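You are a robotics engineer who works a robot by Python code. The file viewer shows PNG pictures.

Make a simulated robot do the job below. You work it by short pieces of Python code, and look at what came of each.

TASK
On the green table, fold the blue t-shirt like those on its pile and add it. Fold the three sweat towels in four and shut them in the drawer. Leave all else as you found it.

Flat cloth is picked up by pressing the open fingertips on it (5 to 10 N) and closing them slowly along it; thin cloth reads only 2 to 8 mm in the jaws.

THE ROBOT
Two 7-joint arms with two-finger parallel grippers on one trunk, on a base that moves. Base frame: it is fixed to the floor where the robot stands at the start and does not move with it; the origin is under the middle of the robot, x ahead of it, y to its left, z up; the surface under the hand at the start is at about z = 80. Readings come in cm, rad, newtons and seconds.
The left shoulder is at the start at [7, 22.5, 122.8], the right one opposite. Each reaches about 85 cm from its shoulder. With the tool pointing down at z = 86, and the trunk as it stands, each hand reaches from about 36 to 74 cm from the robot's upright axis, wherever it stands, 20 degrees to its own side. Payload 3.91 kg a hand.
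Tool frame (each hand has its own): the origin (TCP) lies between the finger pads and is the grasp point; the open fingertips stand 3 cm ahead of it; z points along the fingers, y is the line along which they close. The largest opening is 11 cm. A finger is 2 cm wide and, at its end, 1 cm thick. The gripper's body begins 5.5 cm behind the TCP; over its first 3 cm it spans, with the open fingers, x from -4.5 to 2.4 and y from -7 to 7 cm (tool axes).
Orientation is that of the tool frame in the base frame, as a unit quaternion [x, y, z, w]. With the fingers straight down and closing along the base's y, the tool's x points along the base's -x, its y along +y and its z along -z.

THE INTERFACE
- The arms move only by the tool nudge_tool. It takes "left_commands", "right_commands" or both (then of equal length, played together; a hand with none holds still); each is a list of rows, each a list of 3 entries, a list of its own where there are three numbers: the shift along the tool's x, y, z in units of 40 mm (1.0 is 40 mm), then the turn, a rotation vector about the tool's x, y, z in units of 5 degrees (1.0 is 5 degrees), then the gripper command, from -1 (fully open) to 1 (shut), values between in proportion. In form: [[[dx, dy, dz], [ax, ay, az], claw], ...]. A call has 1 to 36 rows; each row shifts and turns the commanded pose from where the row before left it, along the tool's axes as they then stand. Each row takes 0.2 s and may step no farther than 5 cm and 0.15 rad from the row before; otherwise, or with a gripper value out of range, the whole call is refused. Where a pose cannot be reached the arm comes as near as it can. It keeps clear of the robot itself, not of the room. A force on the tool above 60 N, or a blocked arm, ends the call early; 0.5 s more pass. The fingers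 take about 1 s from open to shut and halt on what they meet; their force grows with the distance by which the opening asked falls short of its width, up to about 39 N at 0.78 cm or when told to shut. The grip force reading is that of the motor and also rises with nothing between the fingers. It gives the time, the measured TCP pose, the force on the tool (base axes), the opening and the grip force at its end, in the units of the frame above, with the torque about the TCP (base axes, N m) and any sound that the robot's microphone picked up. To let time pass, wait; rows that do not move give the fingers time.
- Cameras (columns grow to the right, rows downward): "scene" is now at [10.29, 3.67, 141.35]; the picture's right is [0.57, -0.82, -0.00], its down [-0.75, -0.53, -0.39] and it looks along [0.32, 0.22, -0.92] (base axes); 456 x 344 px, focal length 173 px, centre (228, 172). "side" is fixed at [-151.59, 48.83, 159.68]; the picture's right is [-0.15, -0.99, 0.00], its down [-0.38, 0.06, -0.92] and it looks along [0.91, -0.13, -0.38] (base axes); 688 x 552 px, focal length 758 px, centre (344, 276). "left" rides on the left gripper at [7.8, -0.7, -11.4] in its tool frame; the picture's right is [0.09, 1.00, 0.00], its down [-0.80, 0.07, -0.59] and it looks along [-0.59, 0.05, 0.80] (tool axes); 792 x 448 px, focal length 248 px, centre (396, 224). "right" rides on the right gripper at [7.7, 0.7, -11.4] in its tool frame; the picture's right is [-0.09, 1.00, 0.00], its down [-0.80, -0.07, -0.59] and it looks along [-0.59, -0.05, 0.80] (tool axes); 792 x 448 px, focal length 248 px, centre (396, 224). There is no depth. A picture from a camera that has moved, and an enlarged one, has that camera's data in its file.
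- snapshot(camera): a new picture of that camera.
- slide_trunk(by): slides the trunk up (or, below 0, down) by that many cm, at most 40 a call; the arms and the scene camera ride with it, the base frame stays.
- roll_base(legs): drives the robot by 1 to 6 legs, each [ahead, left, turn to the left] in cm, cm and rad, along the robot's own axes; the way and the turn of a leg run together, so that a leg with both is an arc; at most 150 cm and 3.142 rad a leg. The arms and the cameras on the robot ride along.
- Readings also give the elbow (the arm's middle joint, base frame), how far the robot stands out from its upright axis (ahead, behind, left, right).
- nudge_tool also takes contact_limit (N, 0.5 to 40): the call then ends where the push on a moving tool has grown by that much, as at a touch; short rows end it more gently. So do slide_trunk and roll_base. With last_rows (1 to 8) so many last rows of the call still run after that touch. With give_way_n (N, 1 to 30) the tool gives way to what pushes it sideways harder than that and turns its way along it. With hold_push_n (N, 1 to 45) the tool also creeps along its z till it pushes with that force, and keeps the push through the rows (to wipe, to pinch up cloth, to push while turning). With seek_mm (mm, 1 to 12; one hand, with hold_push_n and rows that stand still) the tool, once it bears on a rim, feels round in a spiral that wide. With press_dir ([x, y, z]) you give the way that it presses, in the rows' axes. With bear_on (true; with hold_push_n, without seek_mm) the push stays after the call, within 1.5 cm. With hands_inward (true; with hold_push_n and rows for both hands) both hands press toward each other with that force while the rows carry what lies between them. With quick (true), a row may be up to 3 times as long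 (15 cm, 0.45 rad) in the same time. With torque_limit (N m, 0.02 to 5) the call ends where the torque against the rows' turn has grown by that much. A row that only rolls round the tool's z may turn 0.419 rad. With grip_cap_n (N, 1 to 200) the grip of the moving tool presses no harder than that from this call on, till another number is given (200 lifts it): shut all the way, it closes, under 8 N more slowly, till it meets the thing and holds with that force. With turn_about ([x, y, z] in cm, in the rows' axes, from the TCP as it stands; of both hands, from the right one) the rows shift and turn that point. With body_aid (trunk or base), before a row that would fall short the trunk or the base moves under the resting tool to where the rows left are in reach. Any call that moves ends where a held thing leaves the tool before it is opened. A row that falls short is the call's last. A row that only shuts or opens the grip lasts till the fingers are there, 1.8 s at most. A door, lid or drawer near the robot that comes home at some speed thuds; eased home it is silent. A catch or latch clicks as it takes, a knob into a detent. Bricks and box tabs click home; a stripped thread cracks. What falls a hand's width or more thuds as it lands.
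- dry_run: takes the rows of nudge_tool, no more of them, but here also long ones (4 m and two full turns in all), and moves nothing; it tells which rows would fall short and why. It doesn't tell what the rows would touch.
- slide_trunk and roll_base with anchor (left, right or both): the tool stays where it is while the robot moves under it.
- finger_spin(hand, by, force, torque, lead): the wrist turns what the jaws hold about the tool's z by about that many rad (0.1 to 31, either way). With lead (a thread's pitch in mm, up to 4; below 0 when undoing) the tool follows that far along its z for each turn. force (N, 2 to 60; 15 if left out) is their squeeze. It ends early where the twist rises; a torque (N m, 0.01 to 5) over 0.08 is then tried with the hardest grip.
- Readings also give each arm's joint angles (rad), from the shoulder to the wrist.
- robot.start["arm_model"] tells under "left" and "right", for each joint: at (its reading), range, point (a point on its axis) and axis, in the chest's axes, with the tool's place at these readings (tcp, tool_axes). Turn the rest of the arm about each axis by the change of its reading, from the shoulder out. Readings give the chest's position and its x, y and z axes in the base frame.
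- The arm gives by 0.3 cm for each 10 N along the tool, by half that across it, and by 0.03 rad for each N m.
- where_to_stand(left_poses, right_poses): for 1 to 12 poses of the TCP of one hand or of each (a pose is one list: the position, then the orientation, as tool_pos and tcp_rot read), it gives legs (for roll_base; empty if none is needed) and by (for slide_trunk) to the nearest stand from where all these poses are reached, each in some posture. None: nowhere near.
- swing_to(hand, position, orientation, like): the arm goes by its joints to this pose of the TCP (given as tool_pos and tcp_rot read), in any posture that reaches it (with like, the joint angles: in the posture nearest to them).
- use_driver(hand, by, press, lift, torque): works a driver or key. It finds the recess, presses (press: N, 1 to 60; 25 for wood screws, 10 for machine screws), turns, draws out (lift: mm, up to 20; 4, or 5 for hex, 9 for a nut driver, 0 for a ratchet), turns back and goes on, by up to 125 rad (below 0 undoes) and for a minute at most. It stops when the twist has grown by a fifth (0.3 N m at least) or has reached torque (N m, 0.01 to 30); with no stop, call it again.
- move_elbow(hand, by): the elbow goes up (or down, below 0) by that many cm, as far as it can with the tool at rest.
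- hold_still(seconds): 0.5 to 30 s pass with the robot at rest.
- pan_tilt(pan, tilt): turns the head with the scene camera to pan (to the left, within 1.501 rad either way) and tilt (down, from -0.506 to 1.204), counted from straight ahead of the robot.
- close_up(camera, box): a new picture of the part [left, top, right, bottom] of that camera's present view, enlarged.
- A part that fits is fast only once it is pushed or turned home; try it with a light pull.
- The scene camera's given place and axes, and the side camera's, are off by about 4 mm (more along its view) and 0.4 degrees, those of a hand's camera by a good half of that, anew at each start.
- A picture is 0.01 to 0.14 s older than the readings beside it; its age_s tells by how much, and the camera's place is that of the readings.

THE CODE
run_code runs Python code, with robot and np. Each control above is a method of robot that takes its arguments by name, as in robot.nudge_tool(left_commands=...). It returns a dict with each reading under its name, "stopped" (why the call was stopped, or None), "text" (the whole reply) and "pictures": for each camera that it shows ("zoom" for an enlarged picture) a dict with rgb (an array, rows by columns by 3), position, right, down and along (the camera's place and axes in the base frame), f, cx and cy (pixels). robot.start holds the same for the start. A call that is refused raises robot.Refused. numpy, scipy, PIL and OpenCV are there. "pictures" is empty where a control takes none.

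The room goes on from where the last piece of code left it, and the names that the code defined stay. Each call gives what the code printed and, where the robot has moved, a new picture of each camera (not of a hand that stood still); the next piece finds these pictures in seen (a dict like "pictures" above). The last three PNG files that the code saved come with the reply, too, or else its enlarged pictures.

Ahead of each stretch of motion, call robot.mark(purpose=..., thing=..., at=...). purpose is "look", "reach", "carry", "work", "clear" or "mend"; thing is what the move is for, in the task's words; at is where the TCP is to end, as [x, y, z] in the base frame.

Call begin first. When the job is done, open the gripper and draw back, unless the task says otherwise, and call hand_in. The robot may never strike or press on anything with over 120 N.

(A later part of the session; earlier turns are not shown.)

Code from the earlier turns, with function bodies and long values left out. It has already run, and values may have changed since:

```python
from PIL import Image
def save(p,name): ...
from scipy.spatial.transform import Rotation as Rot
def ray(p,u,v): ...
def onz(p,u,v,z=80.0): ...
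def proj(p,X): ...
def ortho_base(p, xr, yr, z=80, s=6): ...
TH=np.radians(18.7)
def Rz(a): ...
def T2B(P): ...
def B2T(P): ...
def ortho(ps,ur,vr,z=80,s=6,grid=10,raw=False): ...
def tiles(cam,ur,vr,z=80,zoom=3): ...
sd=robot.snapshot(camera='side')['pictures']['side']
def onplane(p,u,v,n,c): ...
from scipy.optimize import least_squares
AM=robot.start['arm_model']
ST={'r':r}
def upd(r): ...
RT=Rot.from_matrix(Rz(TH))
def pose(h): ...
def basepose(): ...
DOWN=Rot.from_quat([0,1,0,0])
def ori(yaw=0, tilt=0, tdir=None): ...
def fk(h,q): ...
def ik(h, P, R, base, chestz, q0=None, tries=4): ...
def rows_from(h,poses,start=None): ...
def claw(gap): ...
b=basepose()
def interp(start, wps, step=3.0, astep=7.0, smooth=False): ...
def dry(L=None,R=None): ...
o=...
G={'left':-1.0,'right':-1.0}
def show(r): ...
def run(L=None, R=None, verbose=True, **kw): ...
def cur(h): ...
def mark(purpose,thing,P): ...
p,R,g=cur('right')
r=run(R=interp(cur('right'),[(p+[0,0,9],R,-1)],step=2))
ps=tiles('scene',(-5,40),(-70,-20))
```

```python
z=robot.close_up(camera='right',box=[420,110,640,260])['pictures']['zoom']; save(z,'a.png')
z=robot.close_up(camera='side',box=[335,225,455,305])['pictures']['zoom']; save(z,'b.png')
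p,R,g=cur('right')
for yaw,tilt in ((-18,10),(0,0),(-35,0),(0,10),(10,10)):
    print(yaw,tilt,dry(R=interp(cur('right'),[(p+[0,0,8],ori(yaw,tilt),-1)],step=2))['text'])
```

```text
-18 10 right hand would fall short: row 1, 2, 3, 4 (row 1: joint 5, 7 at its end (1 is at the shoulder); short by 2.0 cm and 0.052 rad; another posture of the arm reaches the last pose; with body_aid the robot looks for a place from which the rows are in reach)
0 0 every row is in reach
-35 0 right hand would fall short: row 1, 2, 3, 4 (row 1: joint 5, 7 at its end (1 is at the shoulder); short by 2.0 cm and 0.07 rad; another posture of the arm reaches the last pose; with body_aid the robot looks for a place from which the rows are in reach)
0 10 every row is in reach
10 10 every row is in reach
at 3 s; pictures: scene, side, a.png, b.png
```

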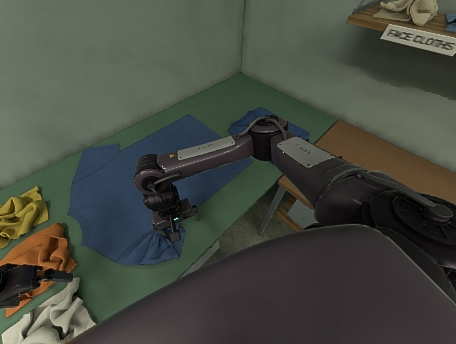

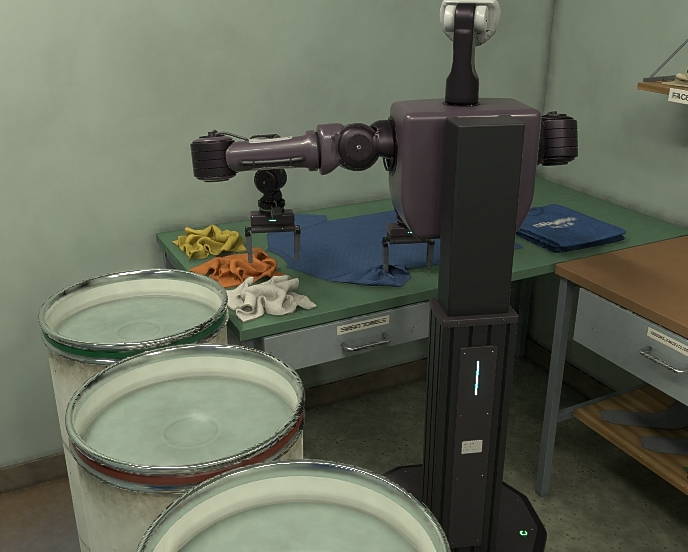

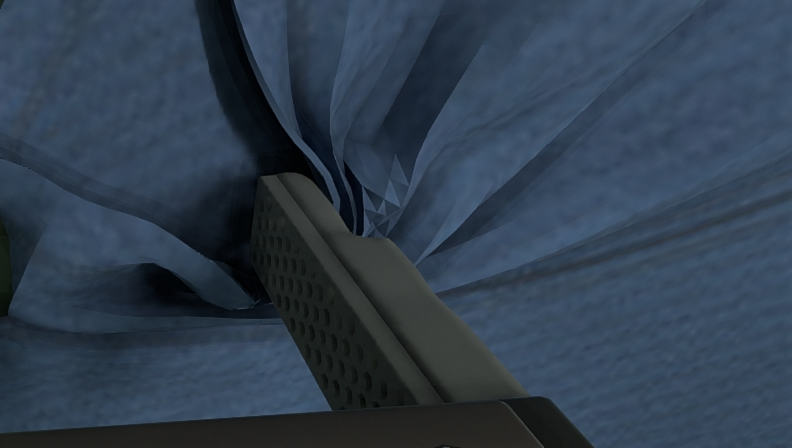

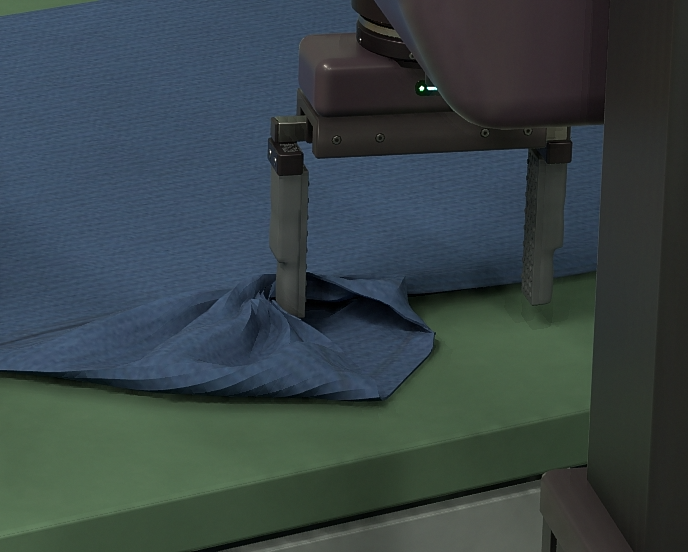

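```python
p,R,g=cur('right')
mark('clear','blue t-shirt',p+[0,0,8])
r=run(R=interp(cur('right'),[(p+[0,0,8],ori(5,5),-1)],step=2))
ps=tiles('scene',(-5,40),(-70,-20))
ortho(ps,(-10,45),(-75,-15),s=14,grid=5).save('a.png')
z=robot.close_up(camera='side',box=[335,225,455,305])['pictures']['zoom']; save(z,'b.png')
```

```text
t=4.6 stopped=None base=[-25.21 -44.16 -18.59] chest=122.9
 left p=[ 19.65 -17.04  90.43] yaw=-19 z=[-0. -0. -1.] F=[-1.3  -0.09 -0.9 ] gap=11.02 gf=0.1 q=[-0.2   1.53  0.01  2.08 -1.42 -0.12  2.07] elb=[ -0.32   3.01 121.32]
 right p=[ 10.99 -52.97  92.04] yaw=5 z=[ 0.09  0.01 -1.  ] F=[-0.41  0.35 -0.6 ] gap=11.01 gf=0.1 q=[ 1.62  0.18 -1.76  1.87 -1.35 -0.09  2.84] elb=[  1.32 -80.32 124.02]
  >right joints allow a turn about the tool's z of: [0.175, -6.109]
at 5 s; pictures: scene, right, side, a.png, b.png
```

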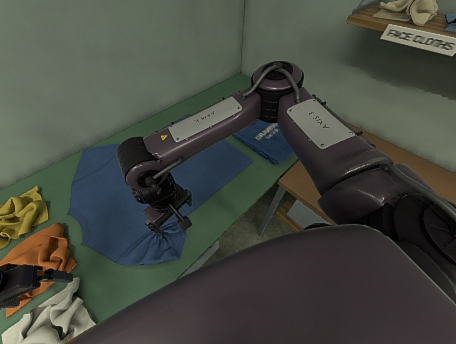

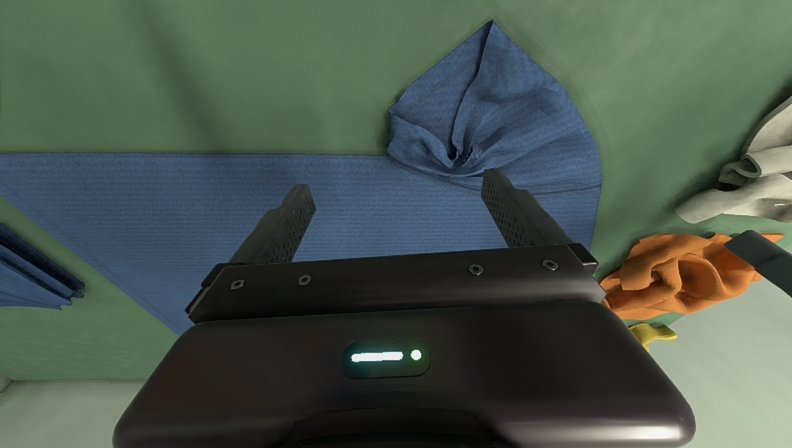

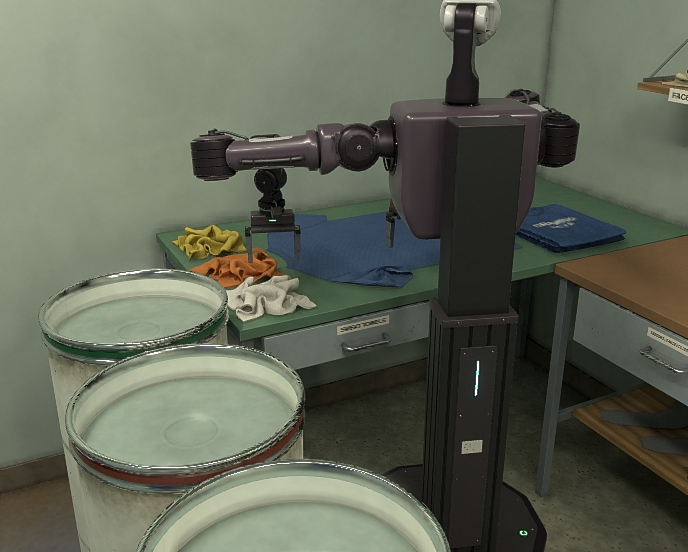

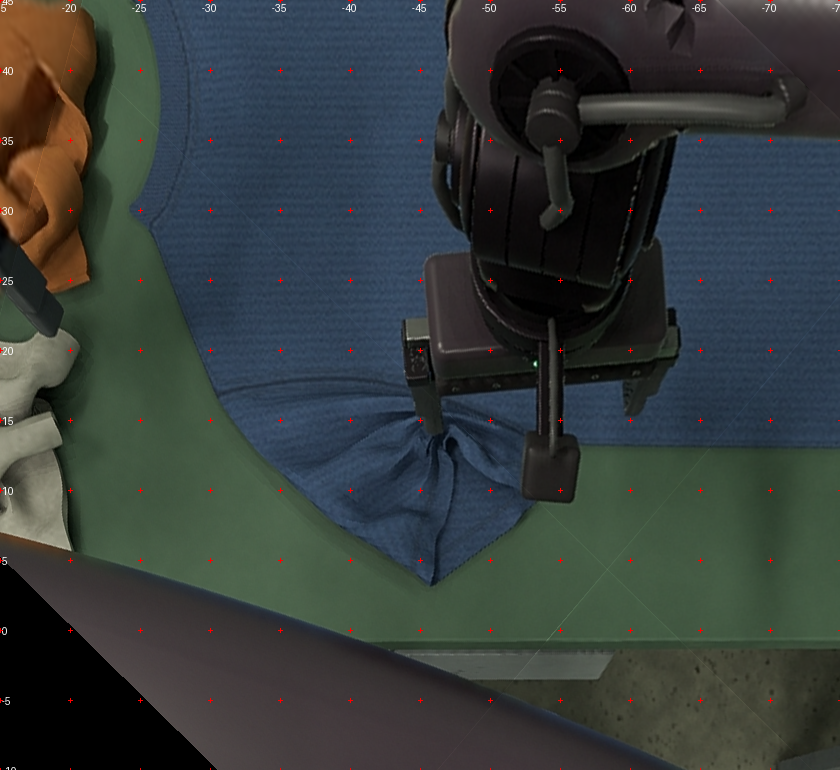

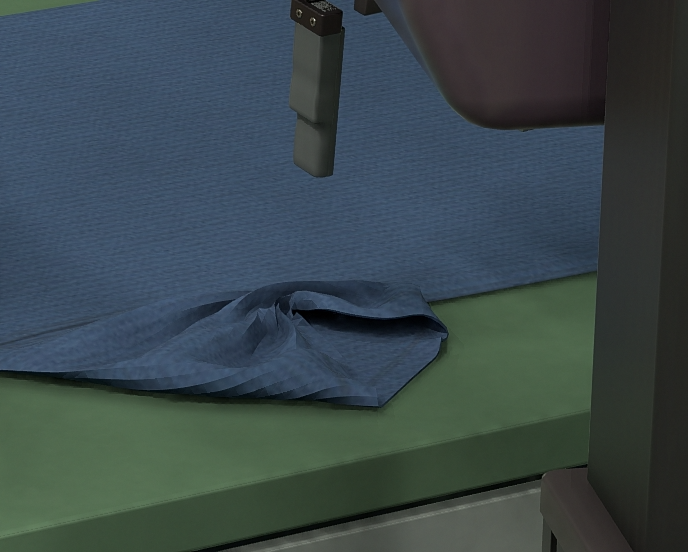

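```python
print('brown leg foot',B2T(onz(sd,543,493,0)), 'brown top corner',[B2T(onz(sd,555,263,z)) for z in (80,82)])
for z in (12,18,24): print(z,onz(sd,546,525,z),onz(sd,384,476,z),onz(sd,420,465,z),onz(sd,520,490,z))
b=(-27,-58,0)
q=np.array([1.2,0.6,-1.6,2.0,-1.4,-0.3,0.5])
for P,R in [((5,-45,92),ori(-90)),((5,-45,83),ori(-90)),((15,-44.5,94),ori(-90)),((24,-44,101),ori(-90,10,0)),((34,-44,94),ori(-90,10,0)),((44,-43.5,85),ori(-90,10,0))]:
    e,q,pts=ik('left',P,R,b,122.9,q); print(P,round(e,2),q,pts[3])
q=np.array(ST['r']['right_joint angles'])
for P,R in [((14,-92,90),ori(90)),((14,-92,83),ori(90)),((24,-92,93),ori(90)),((34,-92,85),ori(90))]:
    e,q,pts=ik('right',P,R,b,122.9,q); print(P,round(e,2),q,pts[3])
```

```text
brown leg foot [ -4.43 -97.54   0.  ] brown top corner [array([ -1.68, -93.96,  80.  ]), array([ -5.48, -90.31,  82.  ])]
12 [  9.44 -32.76  12.  ] [37.85  8.35 12.  ] [41.64 -4.02 12.  ] [ 25.25 -30.98  12.  ]
18 [  2.9  -29.45  18.  ] [30.16  9.99 18.  ] [33.79 -1.87 18.  ] [ 18.06 -27.74  18.  ]
24 [ -3.65 -26.13  24.  ] [22.46 11.64 24.  ] [25.94  0.28 24.  ] [ 10.88 -24.49  24.  ]
(5, -45, 92) 0.0 [ 1.55  0.72 -1.73  2.27 -1.45 -0.12  1.54] [  3.49 -16.75 122.2 ]
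(5, -45, 83) 0.0 [ 1.35  0.69 -1.85  2.1  -1.29 -0.35  1.38] [  3.33 -17.45 117.18]
(15, -44.5, 94) 0.0 [ 1.62  0.66 -1.72  1.93 -1.45 -0.    1.26] [  4.51 -18.16 124.04]
(24, -44, 101) 0.0 [ 1.78  0.61 -1.71  1.74 -1.45  0.01  1.12] [  4.83 -19.43 128.1 ]
(34, -44, 94) 0.0 [ 1.66  0.39 -1.83  1.21 -1.26  0.03  0.83] [  8.12 -25.53 124.99]
(44, -43.5, 85) 0.0 [ 1.21 -0.03 -0.39  0.15 -0.7  -1.06 -0.7 ] [  8.44 -36.76 114.34]
(14, -92, 90) 0.0 [ 1.73  1.23 -1.99  1.91 -1.31 -0.03  0.66] [  -8.59 -107.77  123.99]
(14, -92, 83) 0.0 [ 1.59  1.16 -2.06  1.81 -1.11 -0.1   0.62] [  -6.77 -106.94  122.16]
(24, -92, 93) 0.0 [ 1.75  0.95 -1.95  1.51 -1.35  0.12  0.55] [  -1.56 -103.46  125.52]
(34, -92, 85) 0.0 [ 1.53  0.52 -2.06  0.78 -1.18  0.33  0.34] [  6.6  -93.36 120.87]
at 5 s; pictures: none, as the robot has not moved
```

```python
def leg_to(target,b=None):
    if b is None: b=basepose()
    th=np.radians(target[2]-b[2]); D=Rz(np.radians(b[2]))[:2,:2].T@(np.array(target[:2],float)-b[:2])
    if abs(th)>1e-4:
        V=np.array([[np.sin(th),-(1-np.cos(th))],[1-np.cos(th),np.sin(th)]])/th; D=np.linalg.solve(V,D)
    return [float(D[0]),float(D[1]),float(th)]
def drive(target,**kw):
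    r=upd(robot.roll_base(legs=[leg_to(target)],**kw)); show(r); return r
mark('reach','blue t-shirt',(5,-45,92))
r=drive((-27,-58,0))
r=upd(robot.pan_tilt(pan=0.0,tilt=1.0))
```

```text
t=6.6 stopped=None base=[-26.81 -57.38  -0.25] chest=122.9
 left p=[  7.23 -17.87  90.33] yaw=-0 z=[-0. -0. -1.] F=[-0.35 -0.73 -0.1 ] gap=11.02 gf=0.1 q=[-0.2   1.53  0.01  2.08 -1.42 -0.13  2.07] elb=[-17.94  -5.16 121.43]
 right p=[ 10.44 -54.73  92.03] yaw=23 z=[ 0.08  0.04 -1.  ] F=[0.19 0.57 0.2 ] gap=11.01 gf=0.0 q=[ 1.62  0.18 -1.76  1.87 -1.35 -0.09  2.84] elb=[  9.24 -83.85 123.98]
at 8 s; pictures: scene, right, left, side
```

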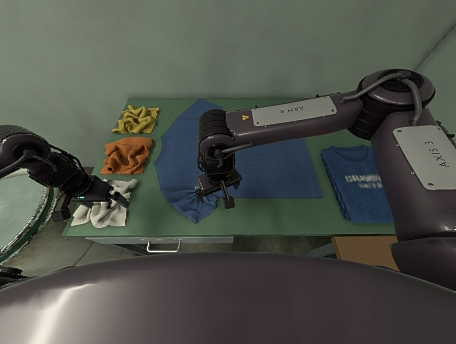

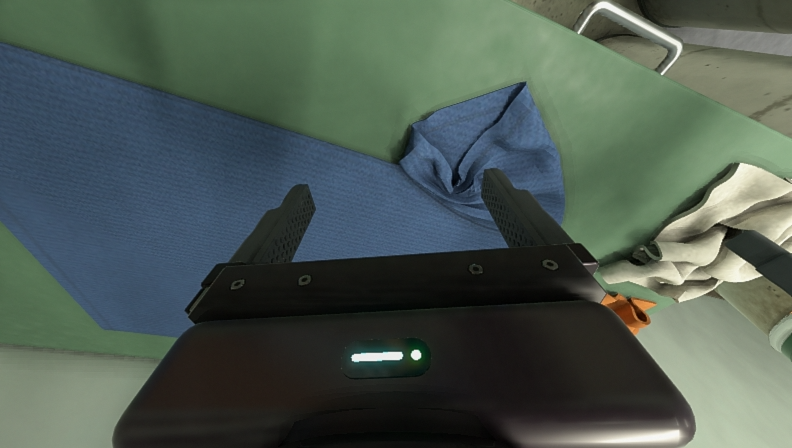

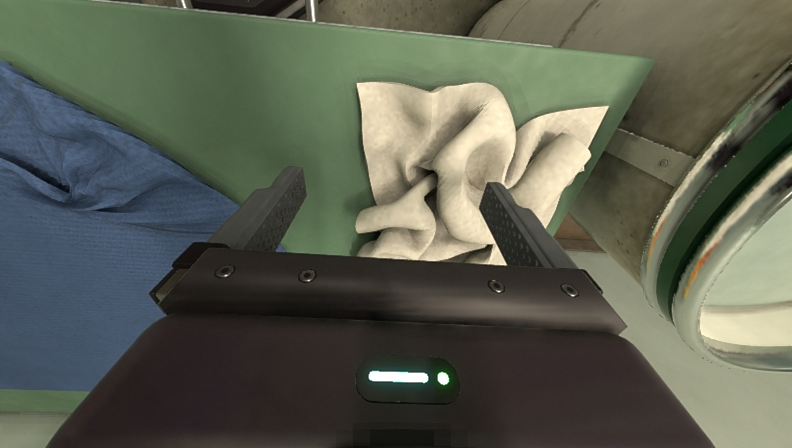

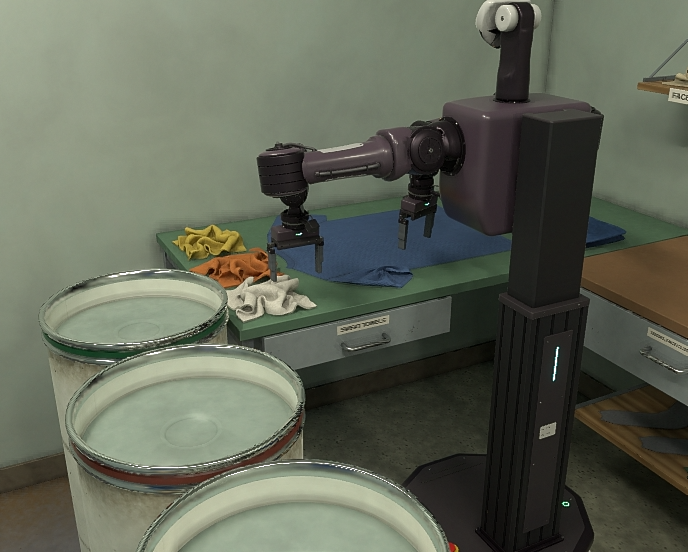

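```python
ps=tiles('scene',(-10,80),(-135,5),zoom=4)
ortho(ps,(-15,85),(-140,10),s=8).save('a.png')
ortho(ps,(-2,44),(-135,-90),s=16,z=83,grid=5).save('b.png')
g4=claw(4.0)
Rp=interp(cur('right'),[((13,-91.5,88),ori(90),g4)],step=3)
Lp=interp(cur('left'),[((4.5,-45,89),ori(-90),g4)],step=3)
print(len(Rp),len(Lp))
print(dry(R=Rp)['text']); print(dry(L=Lp)['text'])
print(dry(L=Lp+[((4.5,-45,83),ori(-90),1),((14,-44.5,93),ori(-90),1),((24,-44,101),ori(-90,10,0),1),((34,-44,94),ori(-90,10,0),1),((44,-43.5,85),ori(-90,10,0),1)])['text'])
```

```text
13 13
every row is in reach
left hand would fall short: row 13 (row 13: joint 1, 2 at its end (1 is at the shoulder); short by 1.6 cm and 0.087 rad; another posture of the arm reaches the last pose; with body_aid the robot looks for a place from which the rows are in reach)
left hand would fall short: row 13, 14, 15, 17, 18 (row 13: joint 1, 2 at its end (1 is at the shoulder); short by 1.6 cm and 0.087 rad; another posture of the arm reaches the last pose; with body_aid the robot looks for a place from which the rows are in reach)
at 8 s; pictures: scene, side, a.png, b.png
```

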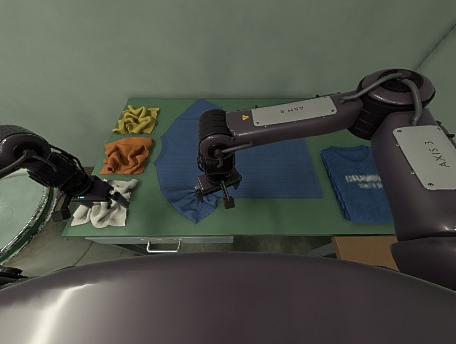

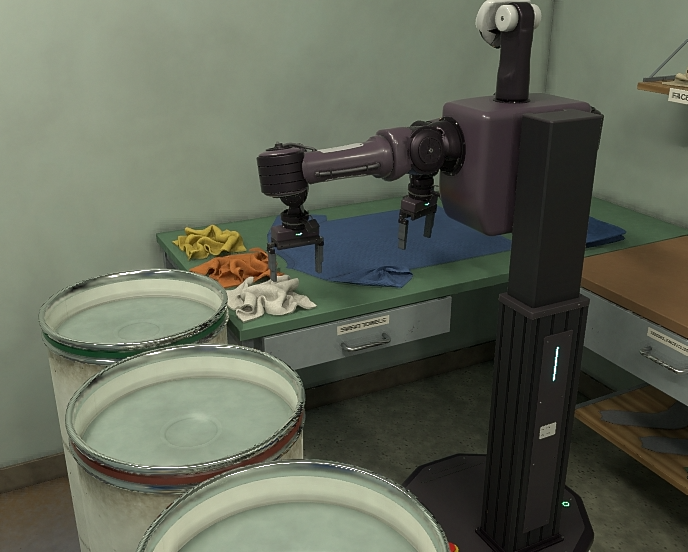

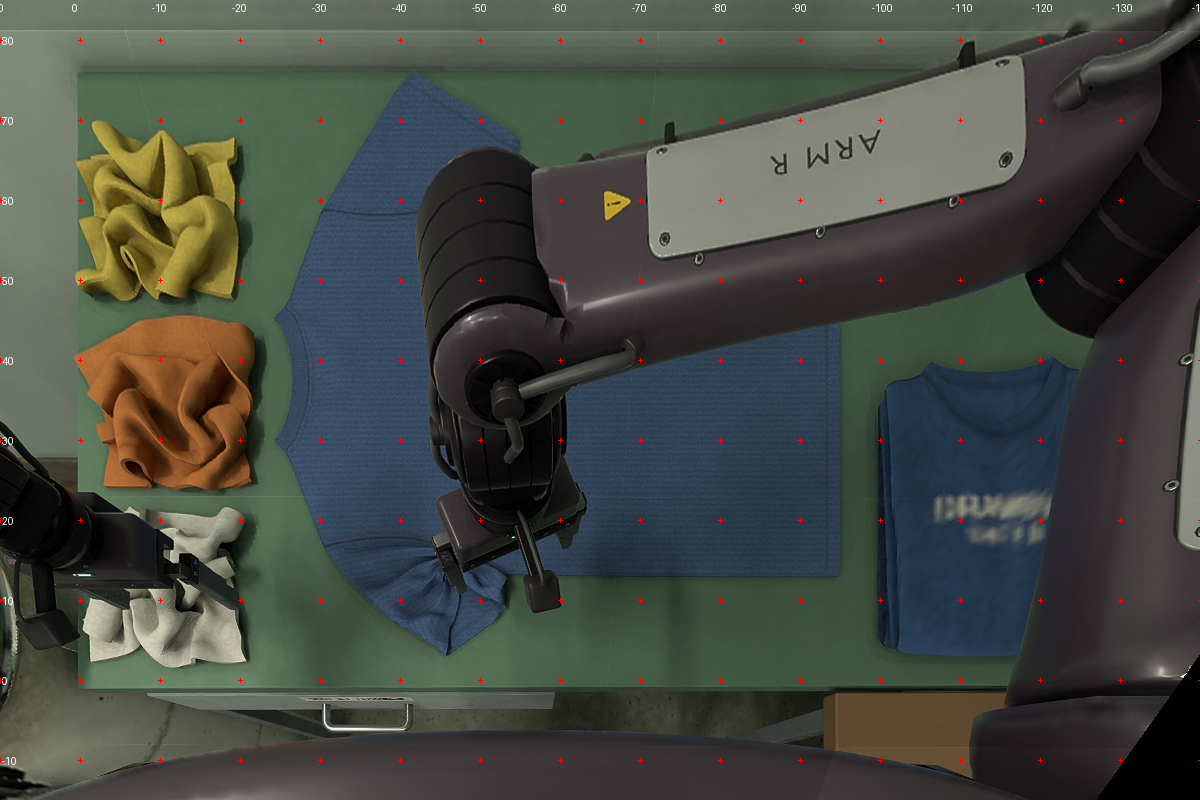

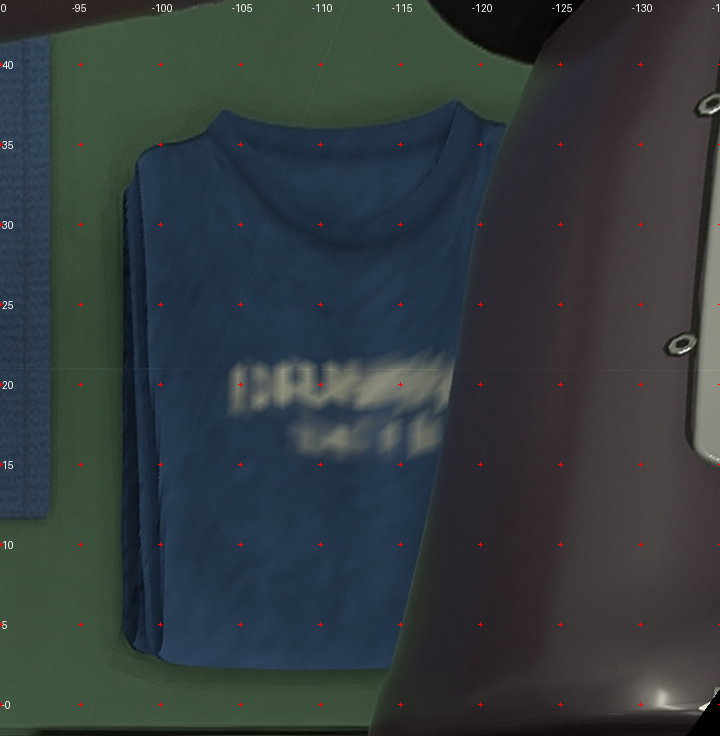

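```python
def swing(h,P,R,like=None):
    kw={} if like is None else {'like':[float(x) for x in like]}
    r=upd(robot.swing_to(hand=h,position=[float(x) for x in T2B(np.array(P,float))],orientation=[float(x) for x in (RT*R).as_quat()],**kw)); show(r); return r
g35=claw(3.5)
mark('reach','blue t-shirt',(15.7,-93,88))
Rp=interp(cur('right'),[((15.7,-93,88),ori(90),g35)],step=3.5,astep=7.5)
r=run(R=Rp)
e,q,pts=ik('left',(6.7,-45.3,90),ori(-90),basepose(),122.9,np.array([1.55,0.75,-1.85,2.2,-1.35,-0.12,1.5])); print(e,q)
mark('reach','blue t-shirt',(6.7,-45.3,90))
r=swing('left',(6.7,-45.3,90),ori(-90),q)
pl=robot.snapshot(camera='left')['pictures']['left']; pr=robot.snapshot(camera='right')['pictures']['right']
a=ortho(pl,(-3,22),(-58,-33),s=20,grid=5,z=80.3); b_=ortho(pr,(3,28),(-105,-80),s=20,grid=5,z=80.3)
def hcat(*ims):
    W=sum(i.size[0] for i in ims);H=max(i.size[1] for i in ims);o=Image.new('RGB',(W,H));x=0
    for i in ims: o.paste(i,(x,0));x+=i.size[0]
    return o
hcat(a,b_).save('a.png')
```

```text
t=11.3 stopped=None base=[-26.81 -57.4   -0.25] chest=122.8
 left p=[  7.16 -18.03  90.4 ] yaw=-0 z=[-0.  0. -1.] F=[-0.13 -0.06 -0.2 ] gap=11.02 gf=0.1 q=[-0.22  1.53  0.03  2.08 -1.42 -0.12  2.06] elb=[-18.26  -5.22 121.38]
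 right p=[ 15.79 -92.79  88.1 ] yaw=90 z=[ 0.  0. -1.] F=[0.03 0.73 0.5 ] gap=3.50 gf=0.1 q=[ 1.86  1.15 -2.21  1.84 -1.18  0.02  0.64] elb=[  -6.97 -107.01  125.36]
  >right joints allow a turn about the tool's z of: [2.443, -3.665]
5.988765727566116e-07 [ 1.57  0.67 -1.83  2.19 -1.36 -0.14  1.5 ]
t=16.1 stopped=None base=[-26.8  -57.39  -0.25] chest=122.9
 left p=[  6.6  -45.36  89.94] yaw=-90 z=[ 0.  0. -1.] F=[ 0.63 -0.    0.2 ] gap=11.02 gf=0.0 q=[ 1.64  0.68 -1.89  2.21 -1.31 -0.12  1.51] elb=[  4.63 -17.89 123.84]
 right p=[ 15.69 -93.04  87.99] yaw=90 z=[ 0.  0. -1.] F=[ 0.35  0.41 -0.2 ] gap=3.50 gf=0.0 q=[ 1.86  1.16 -2.21  1.84 -1.18  0.01  0.64] elb=[  -7.11 -106.89  125.34]
at 16 s; pictures: scene, right, left, side, a.png
```

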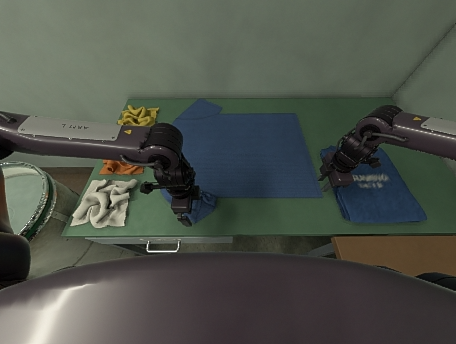

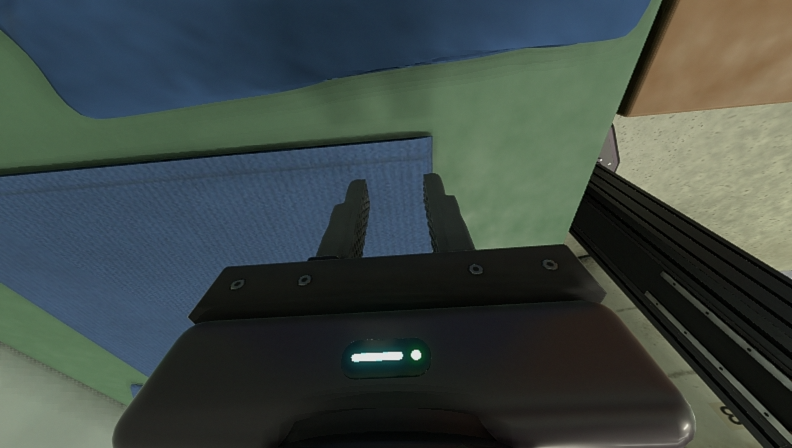

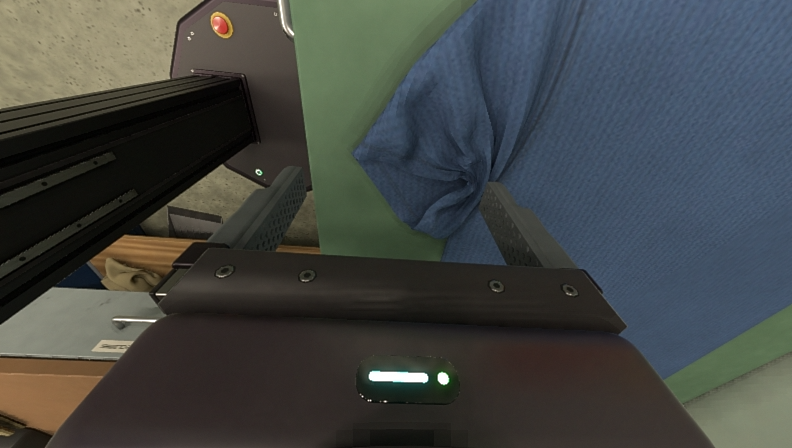

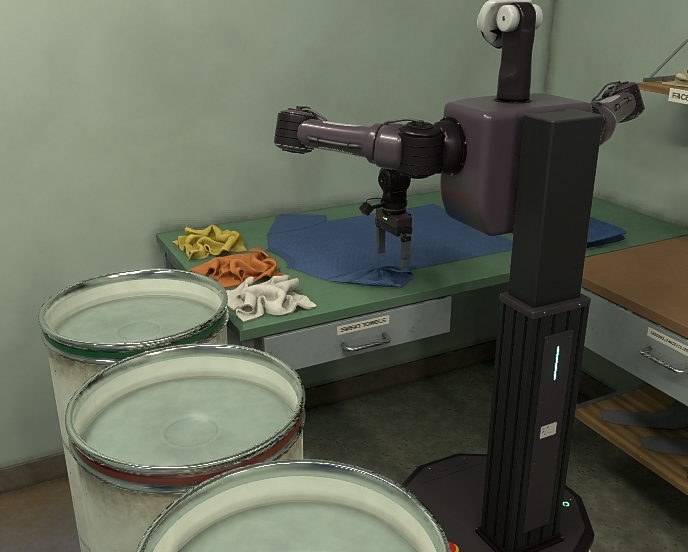

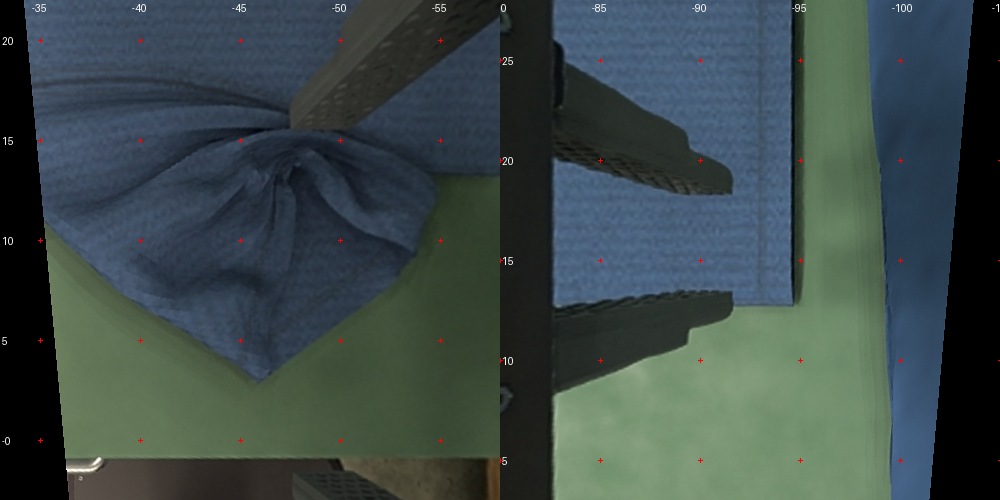

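```python
mark('reach','blue t-shirt',(6.4,-45.5,83))
Lp=interp(cur('left'),[((6.4,-45.5,86.5),ori(-90),g35,3),((6.4,-45.5,83.8),ori(-90),g35,3)])
Rp=interp(cur('right'),[((15.6,-93,86),ori(90),g35,3),((15.6,-93,83.8),ori(90),g35,3)])
r=run(L=Lp,R=Rp)
def still(h,n,g=None):
    p,R,G0=cur(h); return [(p,R,G0 if g is None else g)]*n
r=run(L=still('left',4),R=still('right',4),hold_push_n=7)
```

```text
t=18.2 stopped=None base=[-26.81 -57.4   -0.25] chest=123.0
 left p=[  6.47 -45.48  83.92] yaw=-90 z=[-0.  0. -1.] F=[-0.28  0.1  -0.3 ] gap=3.52 gf=0.1 q=[ 1.54  0.63 -2.01  2.11 -1.18 -0.26  1.44] elb=[  5.34 -19.05 121.28]
 right p=[ 15.63 -93.03  83.74] yaw=90 z=[-0.  0. -1.] F=[ 0.25 -0.51  0.3 ] gap=3.50 gf=0.1 q=[ 1.66  1.14 -2.11  1.77 -1.11 -0.06  0.6 ] elb=[  -6.64 -106.71  123.39]
  >left joints allow a turn about the tool's z of: [4.538, -1.571]
  >right joints allow a turn about the tool's z of: [2.443, -3.665]
t=19.3 stopped=None base=[-26.81 -57.4   -0.25] chest=123.0
 left p=[  6.34 -45.52  83.3 ] yaw=-90 z=[-0.  0. -1.] F=[ 0.54 -0.29  6.9 ] gap=3.52 gf=0.1 q=[ 1.52  0.62 -2.02  2.09 -1.17 -0.27  1.43] elb=[  5.46 -19.18 121.07]
 right p=[ 15.47 -92.84  83.24] yaw=90 z=[ 0.  0. -1.] F=[-0.26 -0.76  6.3 ] gap=3.50 gf=0.2 q=[ 1.64  1.14 -2.11  1.76 -1.09 -0.07  0.6 ] elb=[  -6.13 -106.5   123.33]
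  >left joints allow a turn about the tool's z of: [4.538, -1.571]
  >right joints allow a turn about the tool's z of: [2.443, -3.665]
at 19 s; pictures: scene, right, left, side
```

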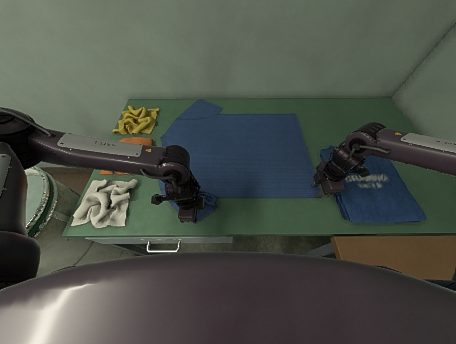

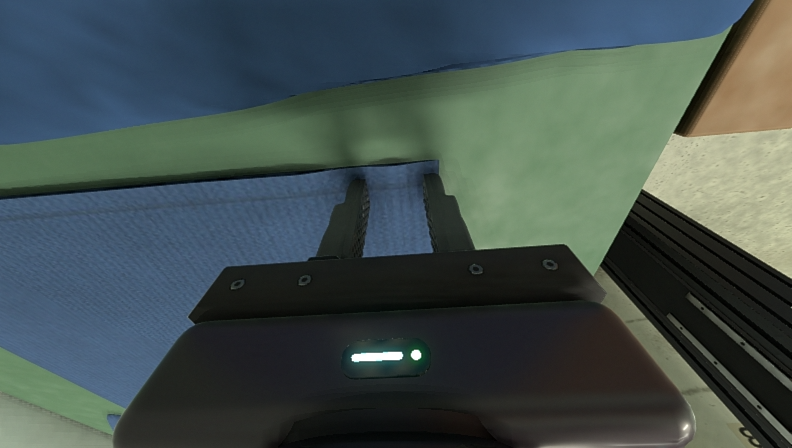

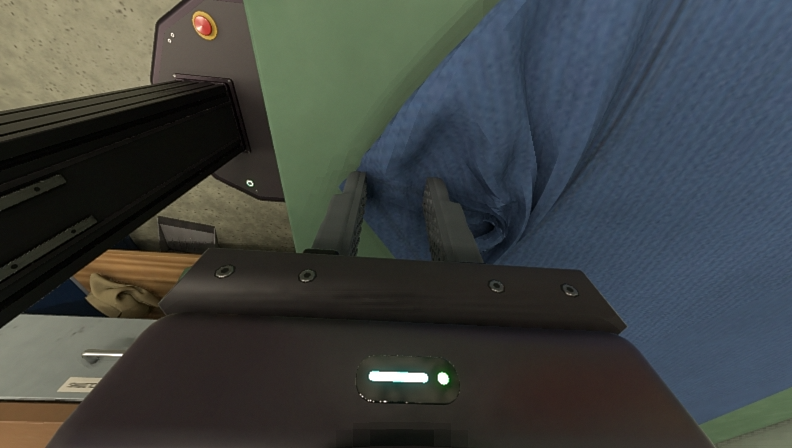

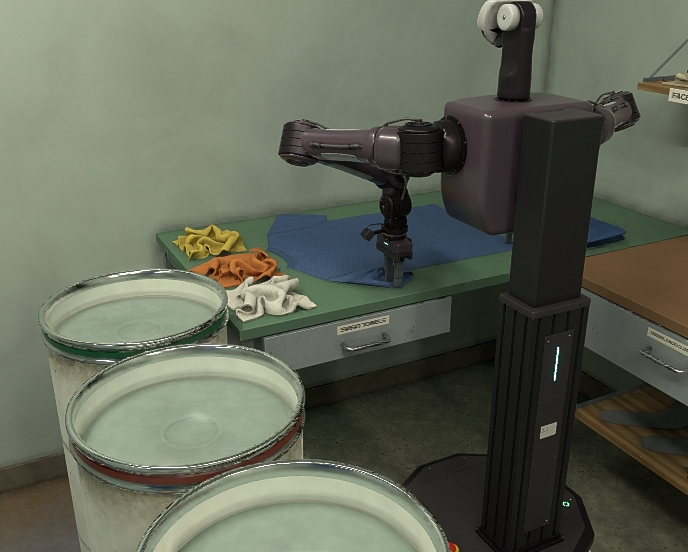

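```python
def closing(h,shift=(0,0,0),n=7):
    p,R,g=cur(h); return interp((p,R,g),[(p+np.array(shift,float),R,1.0,n),(p+np.array(shift,float),R,1.0,2)])
mark('work','blue t-shirt',pose('left')[0])
r=run(L=closing('left'),R=closing('right',(1.4,0,0)),hold_push_n=7)
def zz(cam,box=(290,110,510,250)): return Image.fromarray(robot.close_up(camera=cam,box=list(box))['pictures']['zoom']['rgb'])
hcat(zz('left'),zz('right')).save('a.png')
```

```text
t=21.3 stopped=None base=[-26.82 -57.39  -0.25] chest=122.9
 left p=[  6.51 -45.56  83.26] yaw=-90 z=[ 0. -0. -1.] F=[ 0.06 -0.13  7.5 ] gap=0.29 gf=39.3 q=[ 1.52  0.62 -2.02  2.09 -1.17 -0.27  1.42] elb=[  5.21 -19.19 120.83]
 right p=[ 16.9  -92.76  83.24] yaw=91 z=[ 0. -0. -1.] F=[-2.02  1.21  5.1 ] gap=0.58 gf=4.1 q=[ 1.63  1.1  -2.1   1.71 -1.09 -0.04  0.58] elb=[  -5.33 -105.81  123.09]
  >left joints allow a turn about the tool's z of: [4.538, -1.571]
  >right joints allow a turn about the tool's z of: [2.443, -3.665]
at 21 s; pictures: scene, right, left, side, a.png
```

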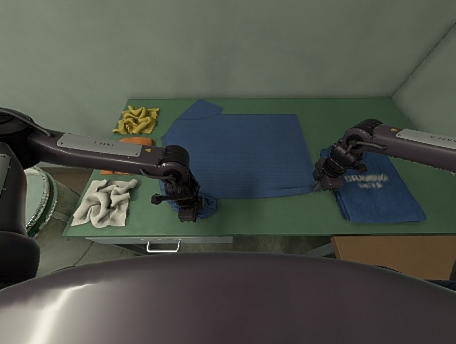

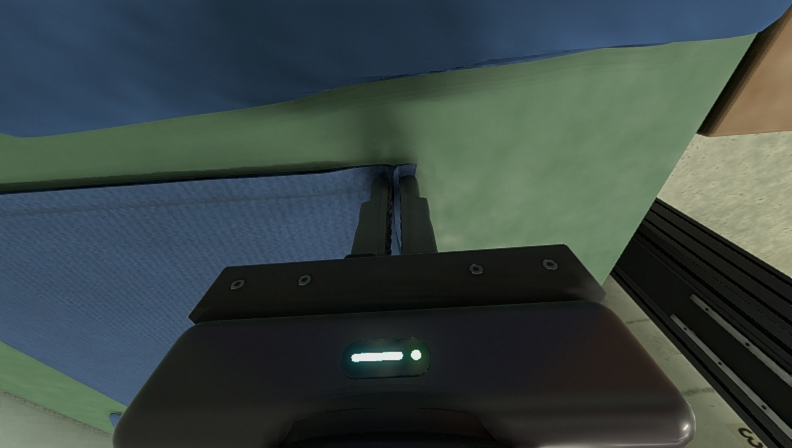

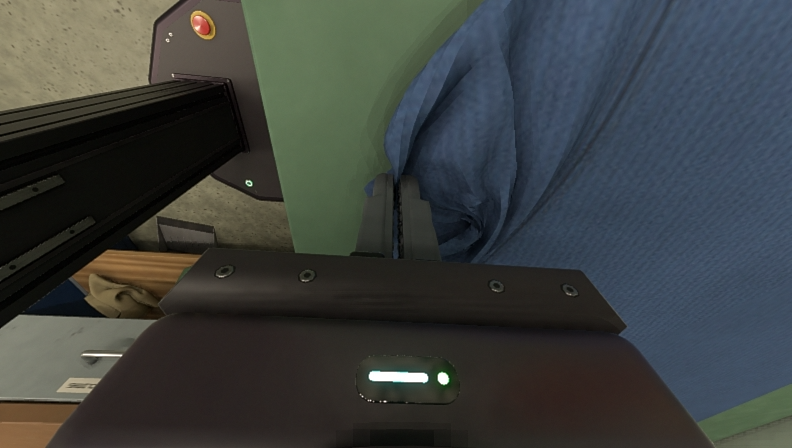

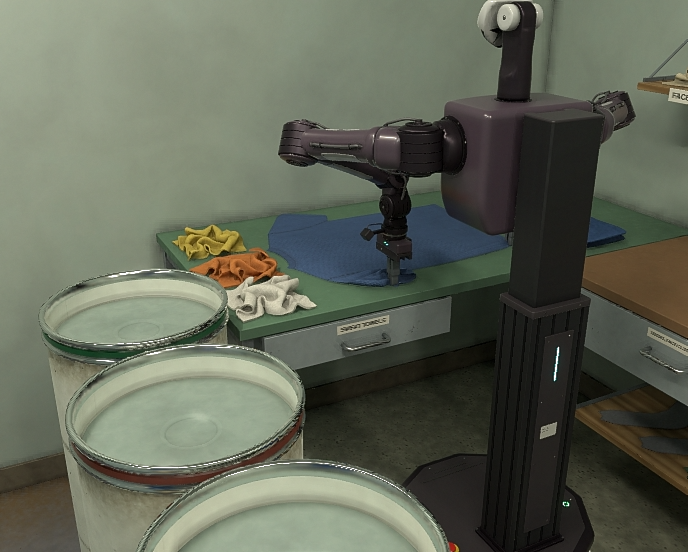

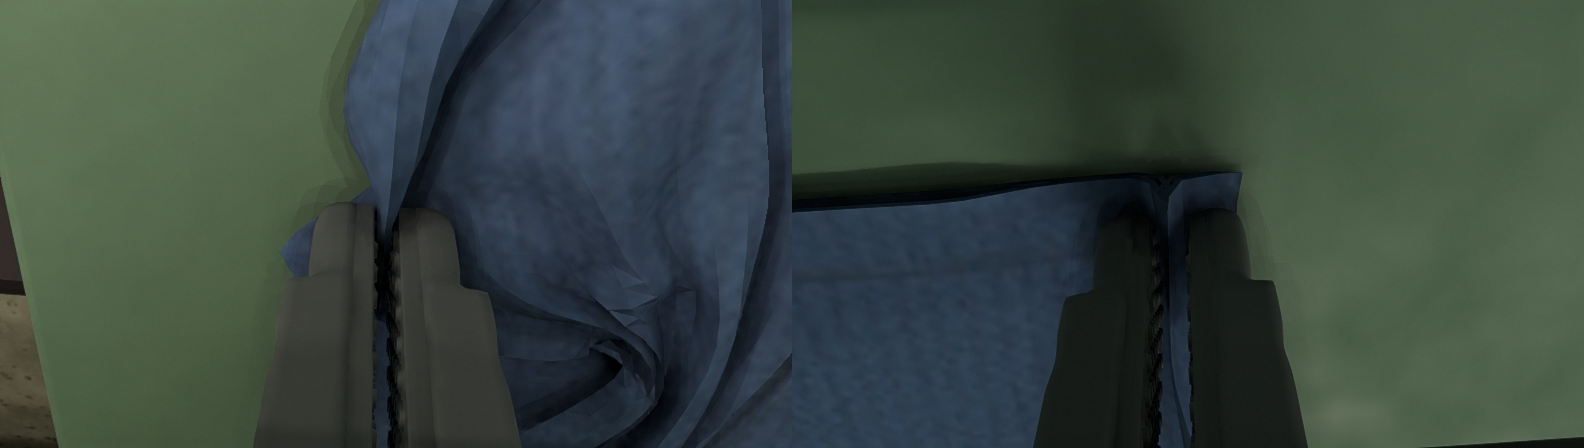

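```python
def arc(p0,p1,H,R0,R1,n,g=1.0,pw=1.0,s0=0,s1=1,Rmid=None):
    p0=np.array(p0,float);p1=np.array(p1,float);out=[]
    for k in range(1,n+1):
        s=s0+(s1-s0)*k/n; a=(1-np.cos(np.pi*s))/2
        P=p0+(p1-p0)*a+np.array([0,0,H*max(np.sin(np.pi*s),0)**pw])
        if Rmid is None: Q=R0*Rot.from_rotvec((R0.inv()*R1).as_rotvec()*a)
        elif s<=.5: Q=R0*Rot.from_rotvec((R0.inv()*Rmid).as_rotvec()*np.sin(np.pi*s))
        else: Q=R1*Rot.from_rotvec((R1.inv()*Rmid).as_rotvec()*np.sin(np.pi*s))
        out.append((P,Q,g))
    return out
pL=pose('left')[0];pR=pose('right')[0]
La=arc(pL,(42,-43.5,84.6),14,ori(-90),ori(-90,8,0),22,pw=1.3)
Ra=arc(pR,(31.2,-92.8,84.2),5.8,ori(90),ori(90),22,pw=1.1)
o=dry(L=La,R=Ra); print(o['text'])
if 'short' not in o['text']:
    mark('work','blue t-shirt',La[-1][0])
    r=run(L=La[:11],R=Ra[:11])
    z=robot.close_up(camera='side',box=[250,150,530,320])['pictures']['zoom']; save(z,'a.png')
```

```text
every row is in reach
t=24.6 stopped=None base=[-26.8  -57.39  -0.25] chest=122.9
 left p=[ 24.48 -44.46  97.49] yaw=-90 z=[ 0.07  0.   -1.  ] F=[-0.25  0.19 -0.6 ] gap=0.29 gf=38.8 q=[ 1.94  0.51 -2.05  1.69 -1.22  0.22  1.17] elb=[  5.63 -22.21 131.89]
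 right p=[ 24.24 -92.88  89.28] yaw=90 z=[ 0. -0. -1.] F=[ 0.09 -0.03 -0.5 ] gap=0.55 gf=4.2 q=[ 1.72  0.95 -2.02  1.49 -1.24  0.11  0.54] elb=[  -1.3  -103.44  124.82]
  >left joints allow a turn about the tool's z of: [4.363, -1.92]
  >right joints allow a turn about the tool's z of: [2.443, -3.665]
at 25 s; pictures: scene, right, left, side, a.png
```

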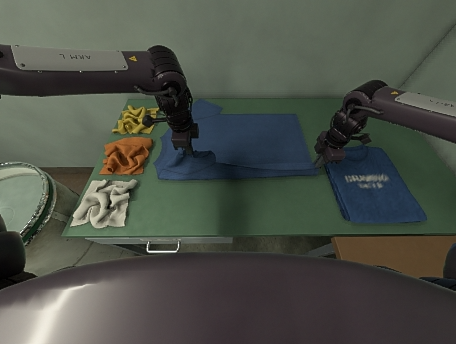

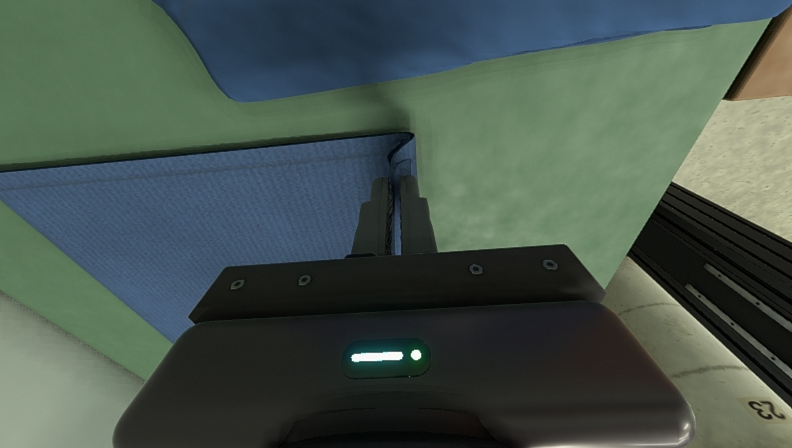

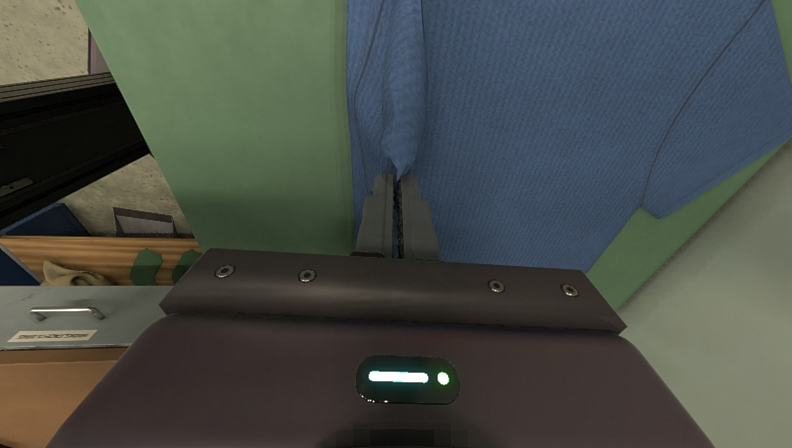

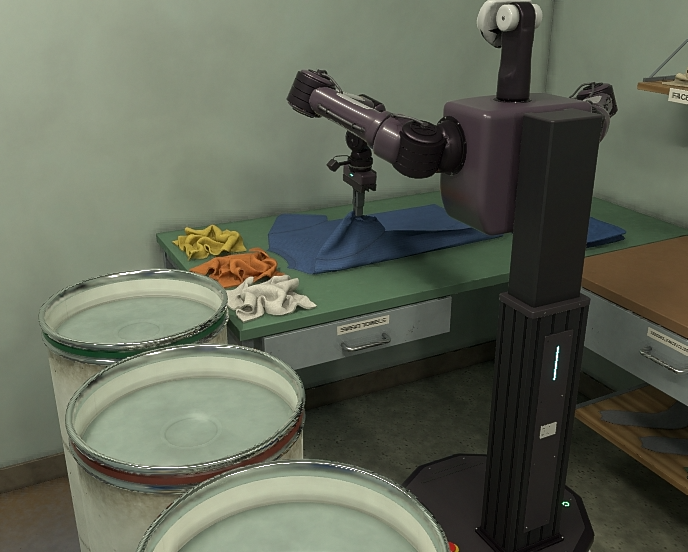

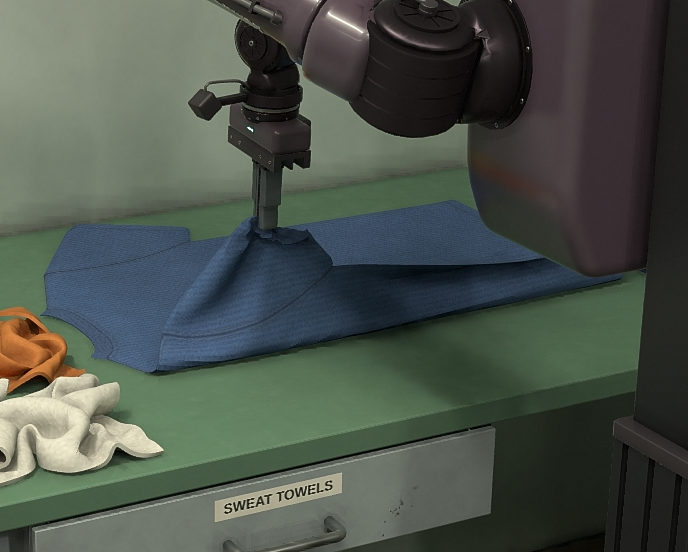

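```python
r=run(L=La[11:],R=Ra[11:])
ps=tiles('scene',(10,80),(-100,-20),zoom=4)
ortho(ps,(10,80),(-105,-15),s=12,grid=5,z=80.5).save('a.png')
```

```text
t=28.4 stopped=None base=[-26.8  -57.39  -0.25] chest=122.9
 left p=[ 42.17 -43.65  84.51] yaw=-90 z=[ 0.14  0.   -0.99] F=[-1.01 -0.19 -0.1 ] gap=0.29 gf=38.5 q=[ 1.47 -0.07 -2.34  0.38 -0.98  0.56  0.72] elb=[  9.75 -38.45 118.19]
 right p=[ 31.07 -92.93  84.22] yaw=90 z=[-0.  0. -1.] F=[1.36 0.59 1.9 ] gap=0.58 gf=4.8 q=[ 1.56  0.67 -2.03  1.03 -1.15  0.23  0.41] elb=[  4.13 -97.53 121.27]
  >left joints allow a turn about the tool's z of: [3.84, -2.269]
  >right joints allow a turn about the tool's z of: [2.793, -3.665]
at 28 s; pictures: scene, right, left, side, a.png
```

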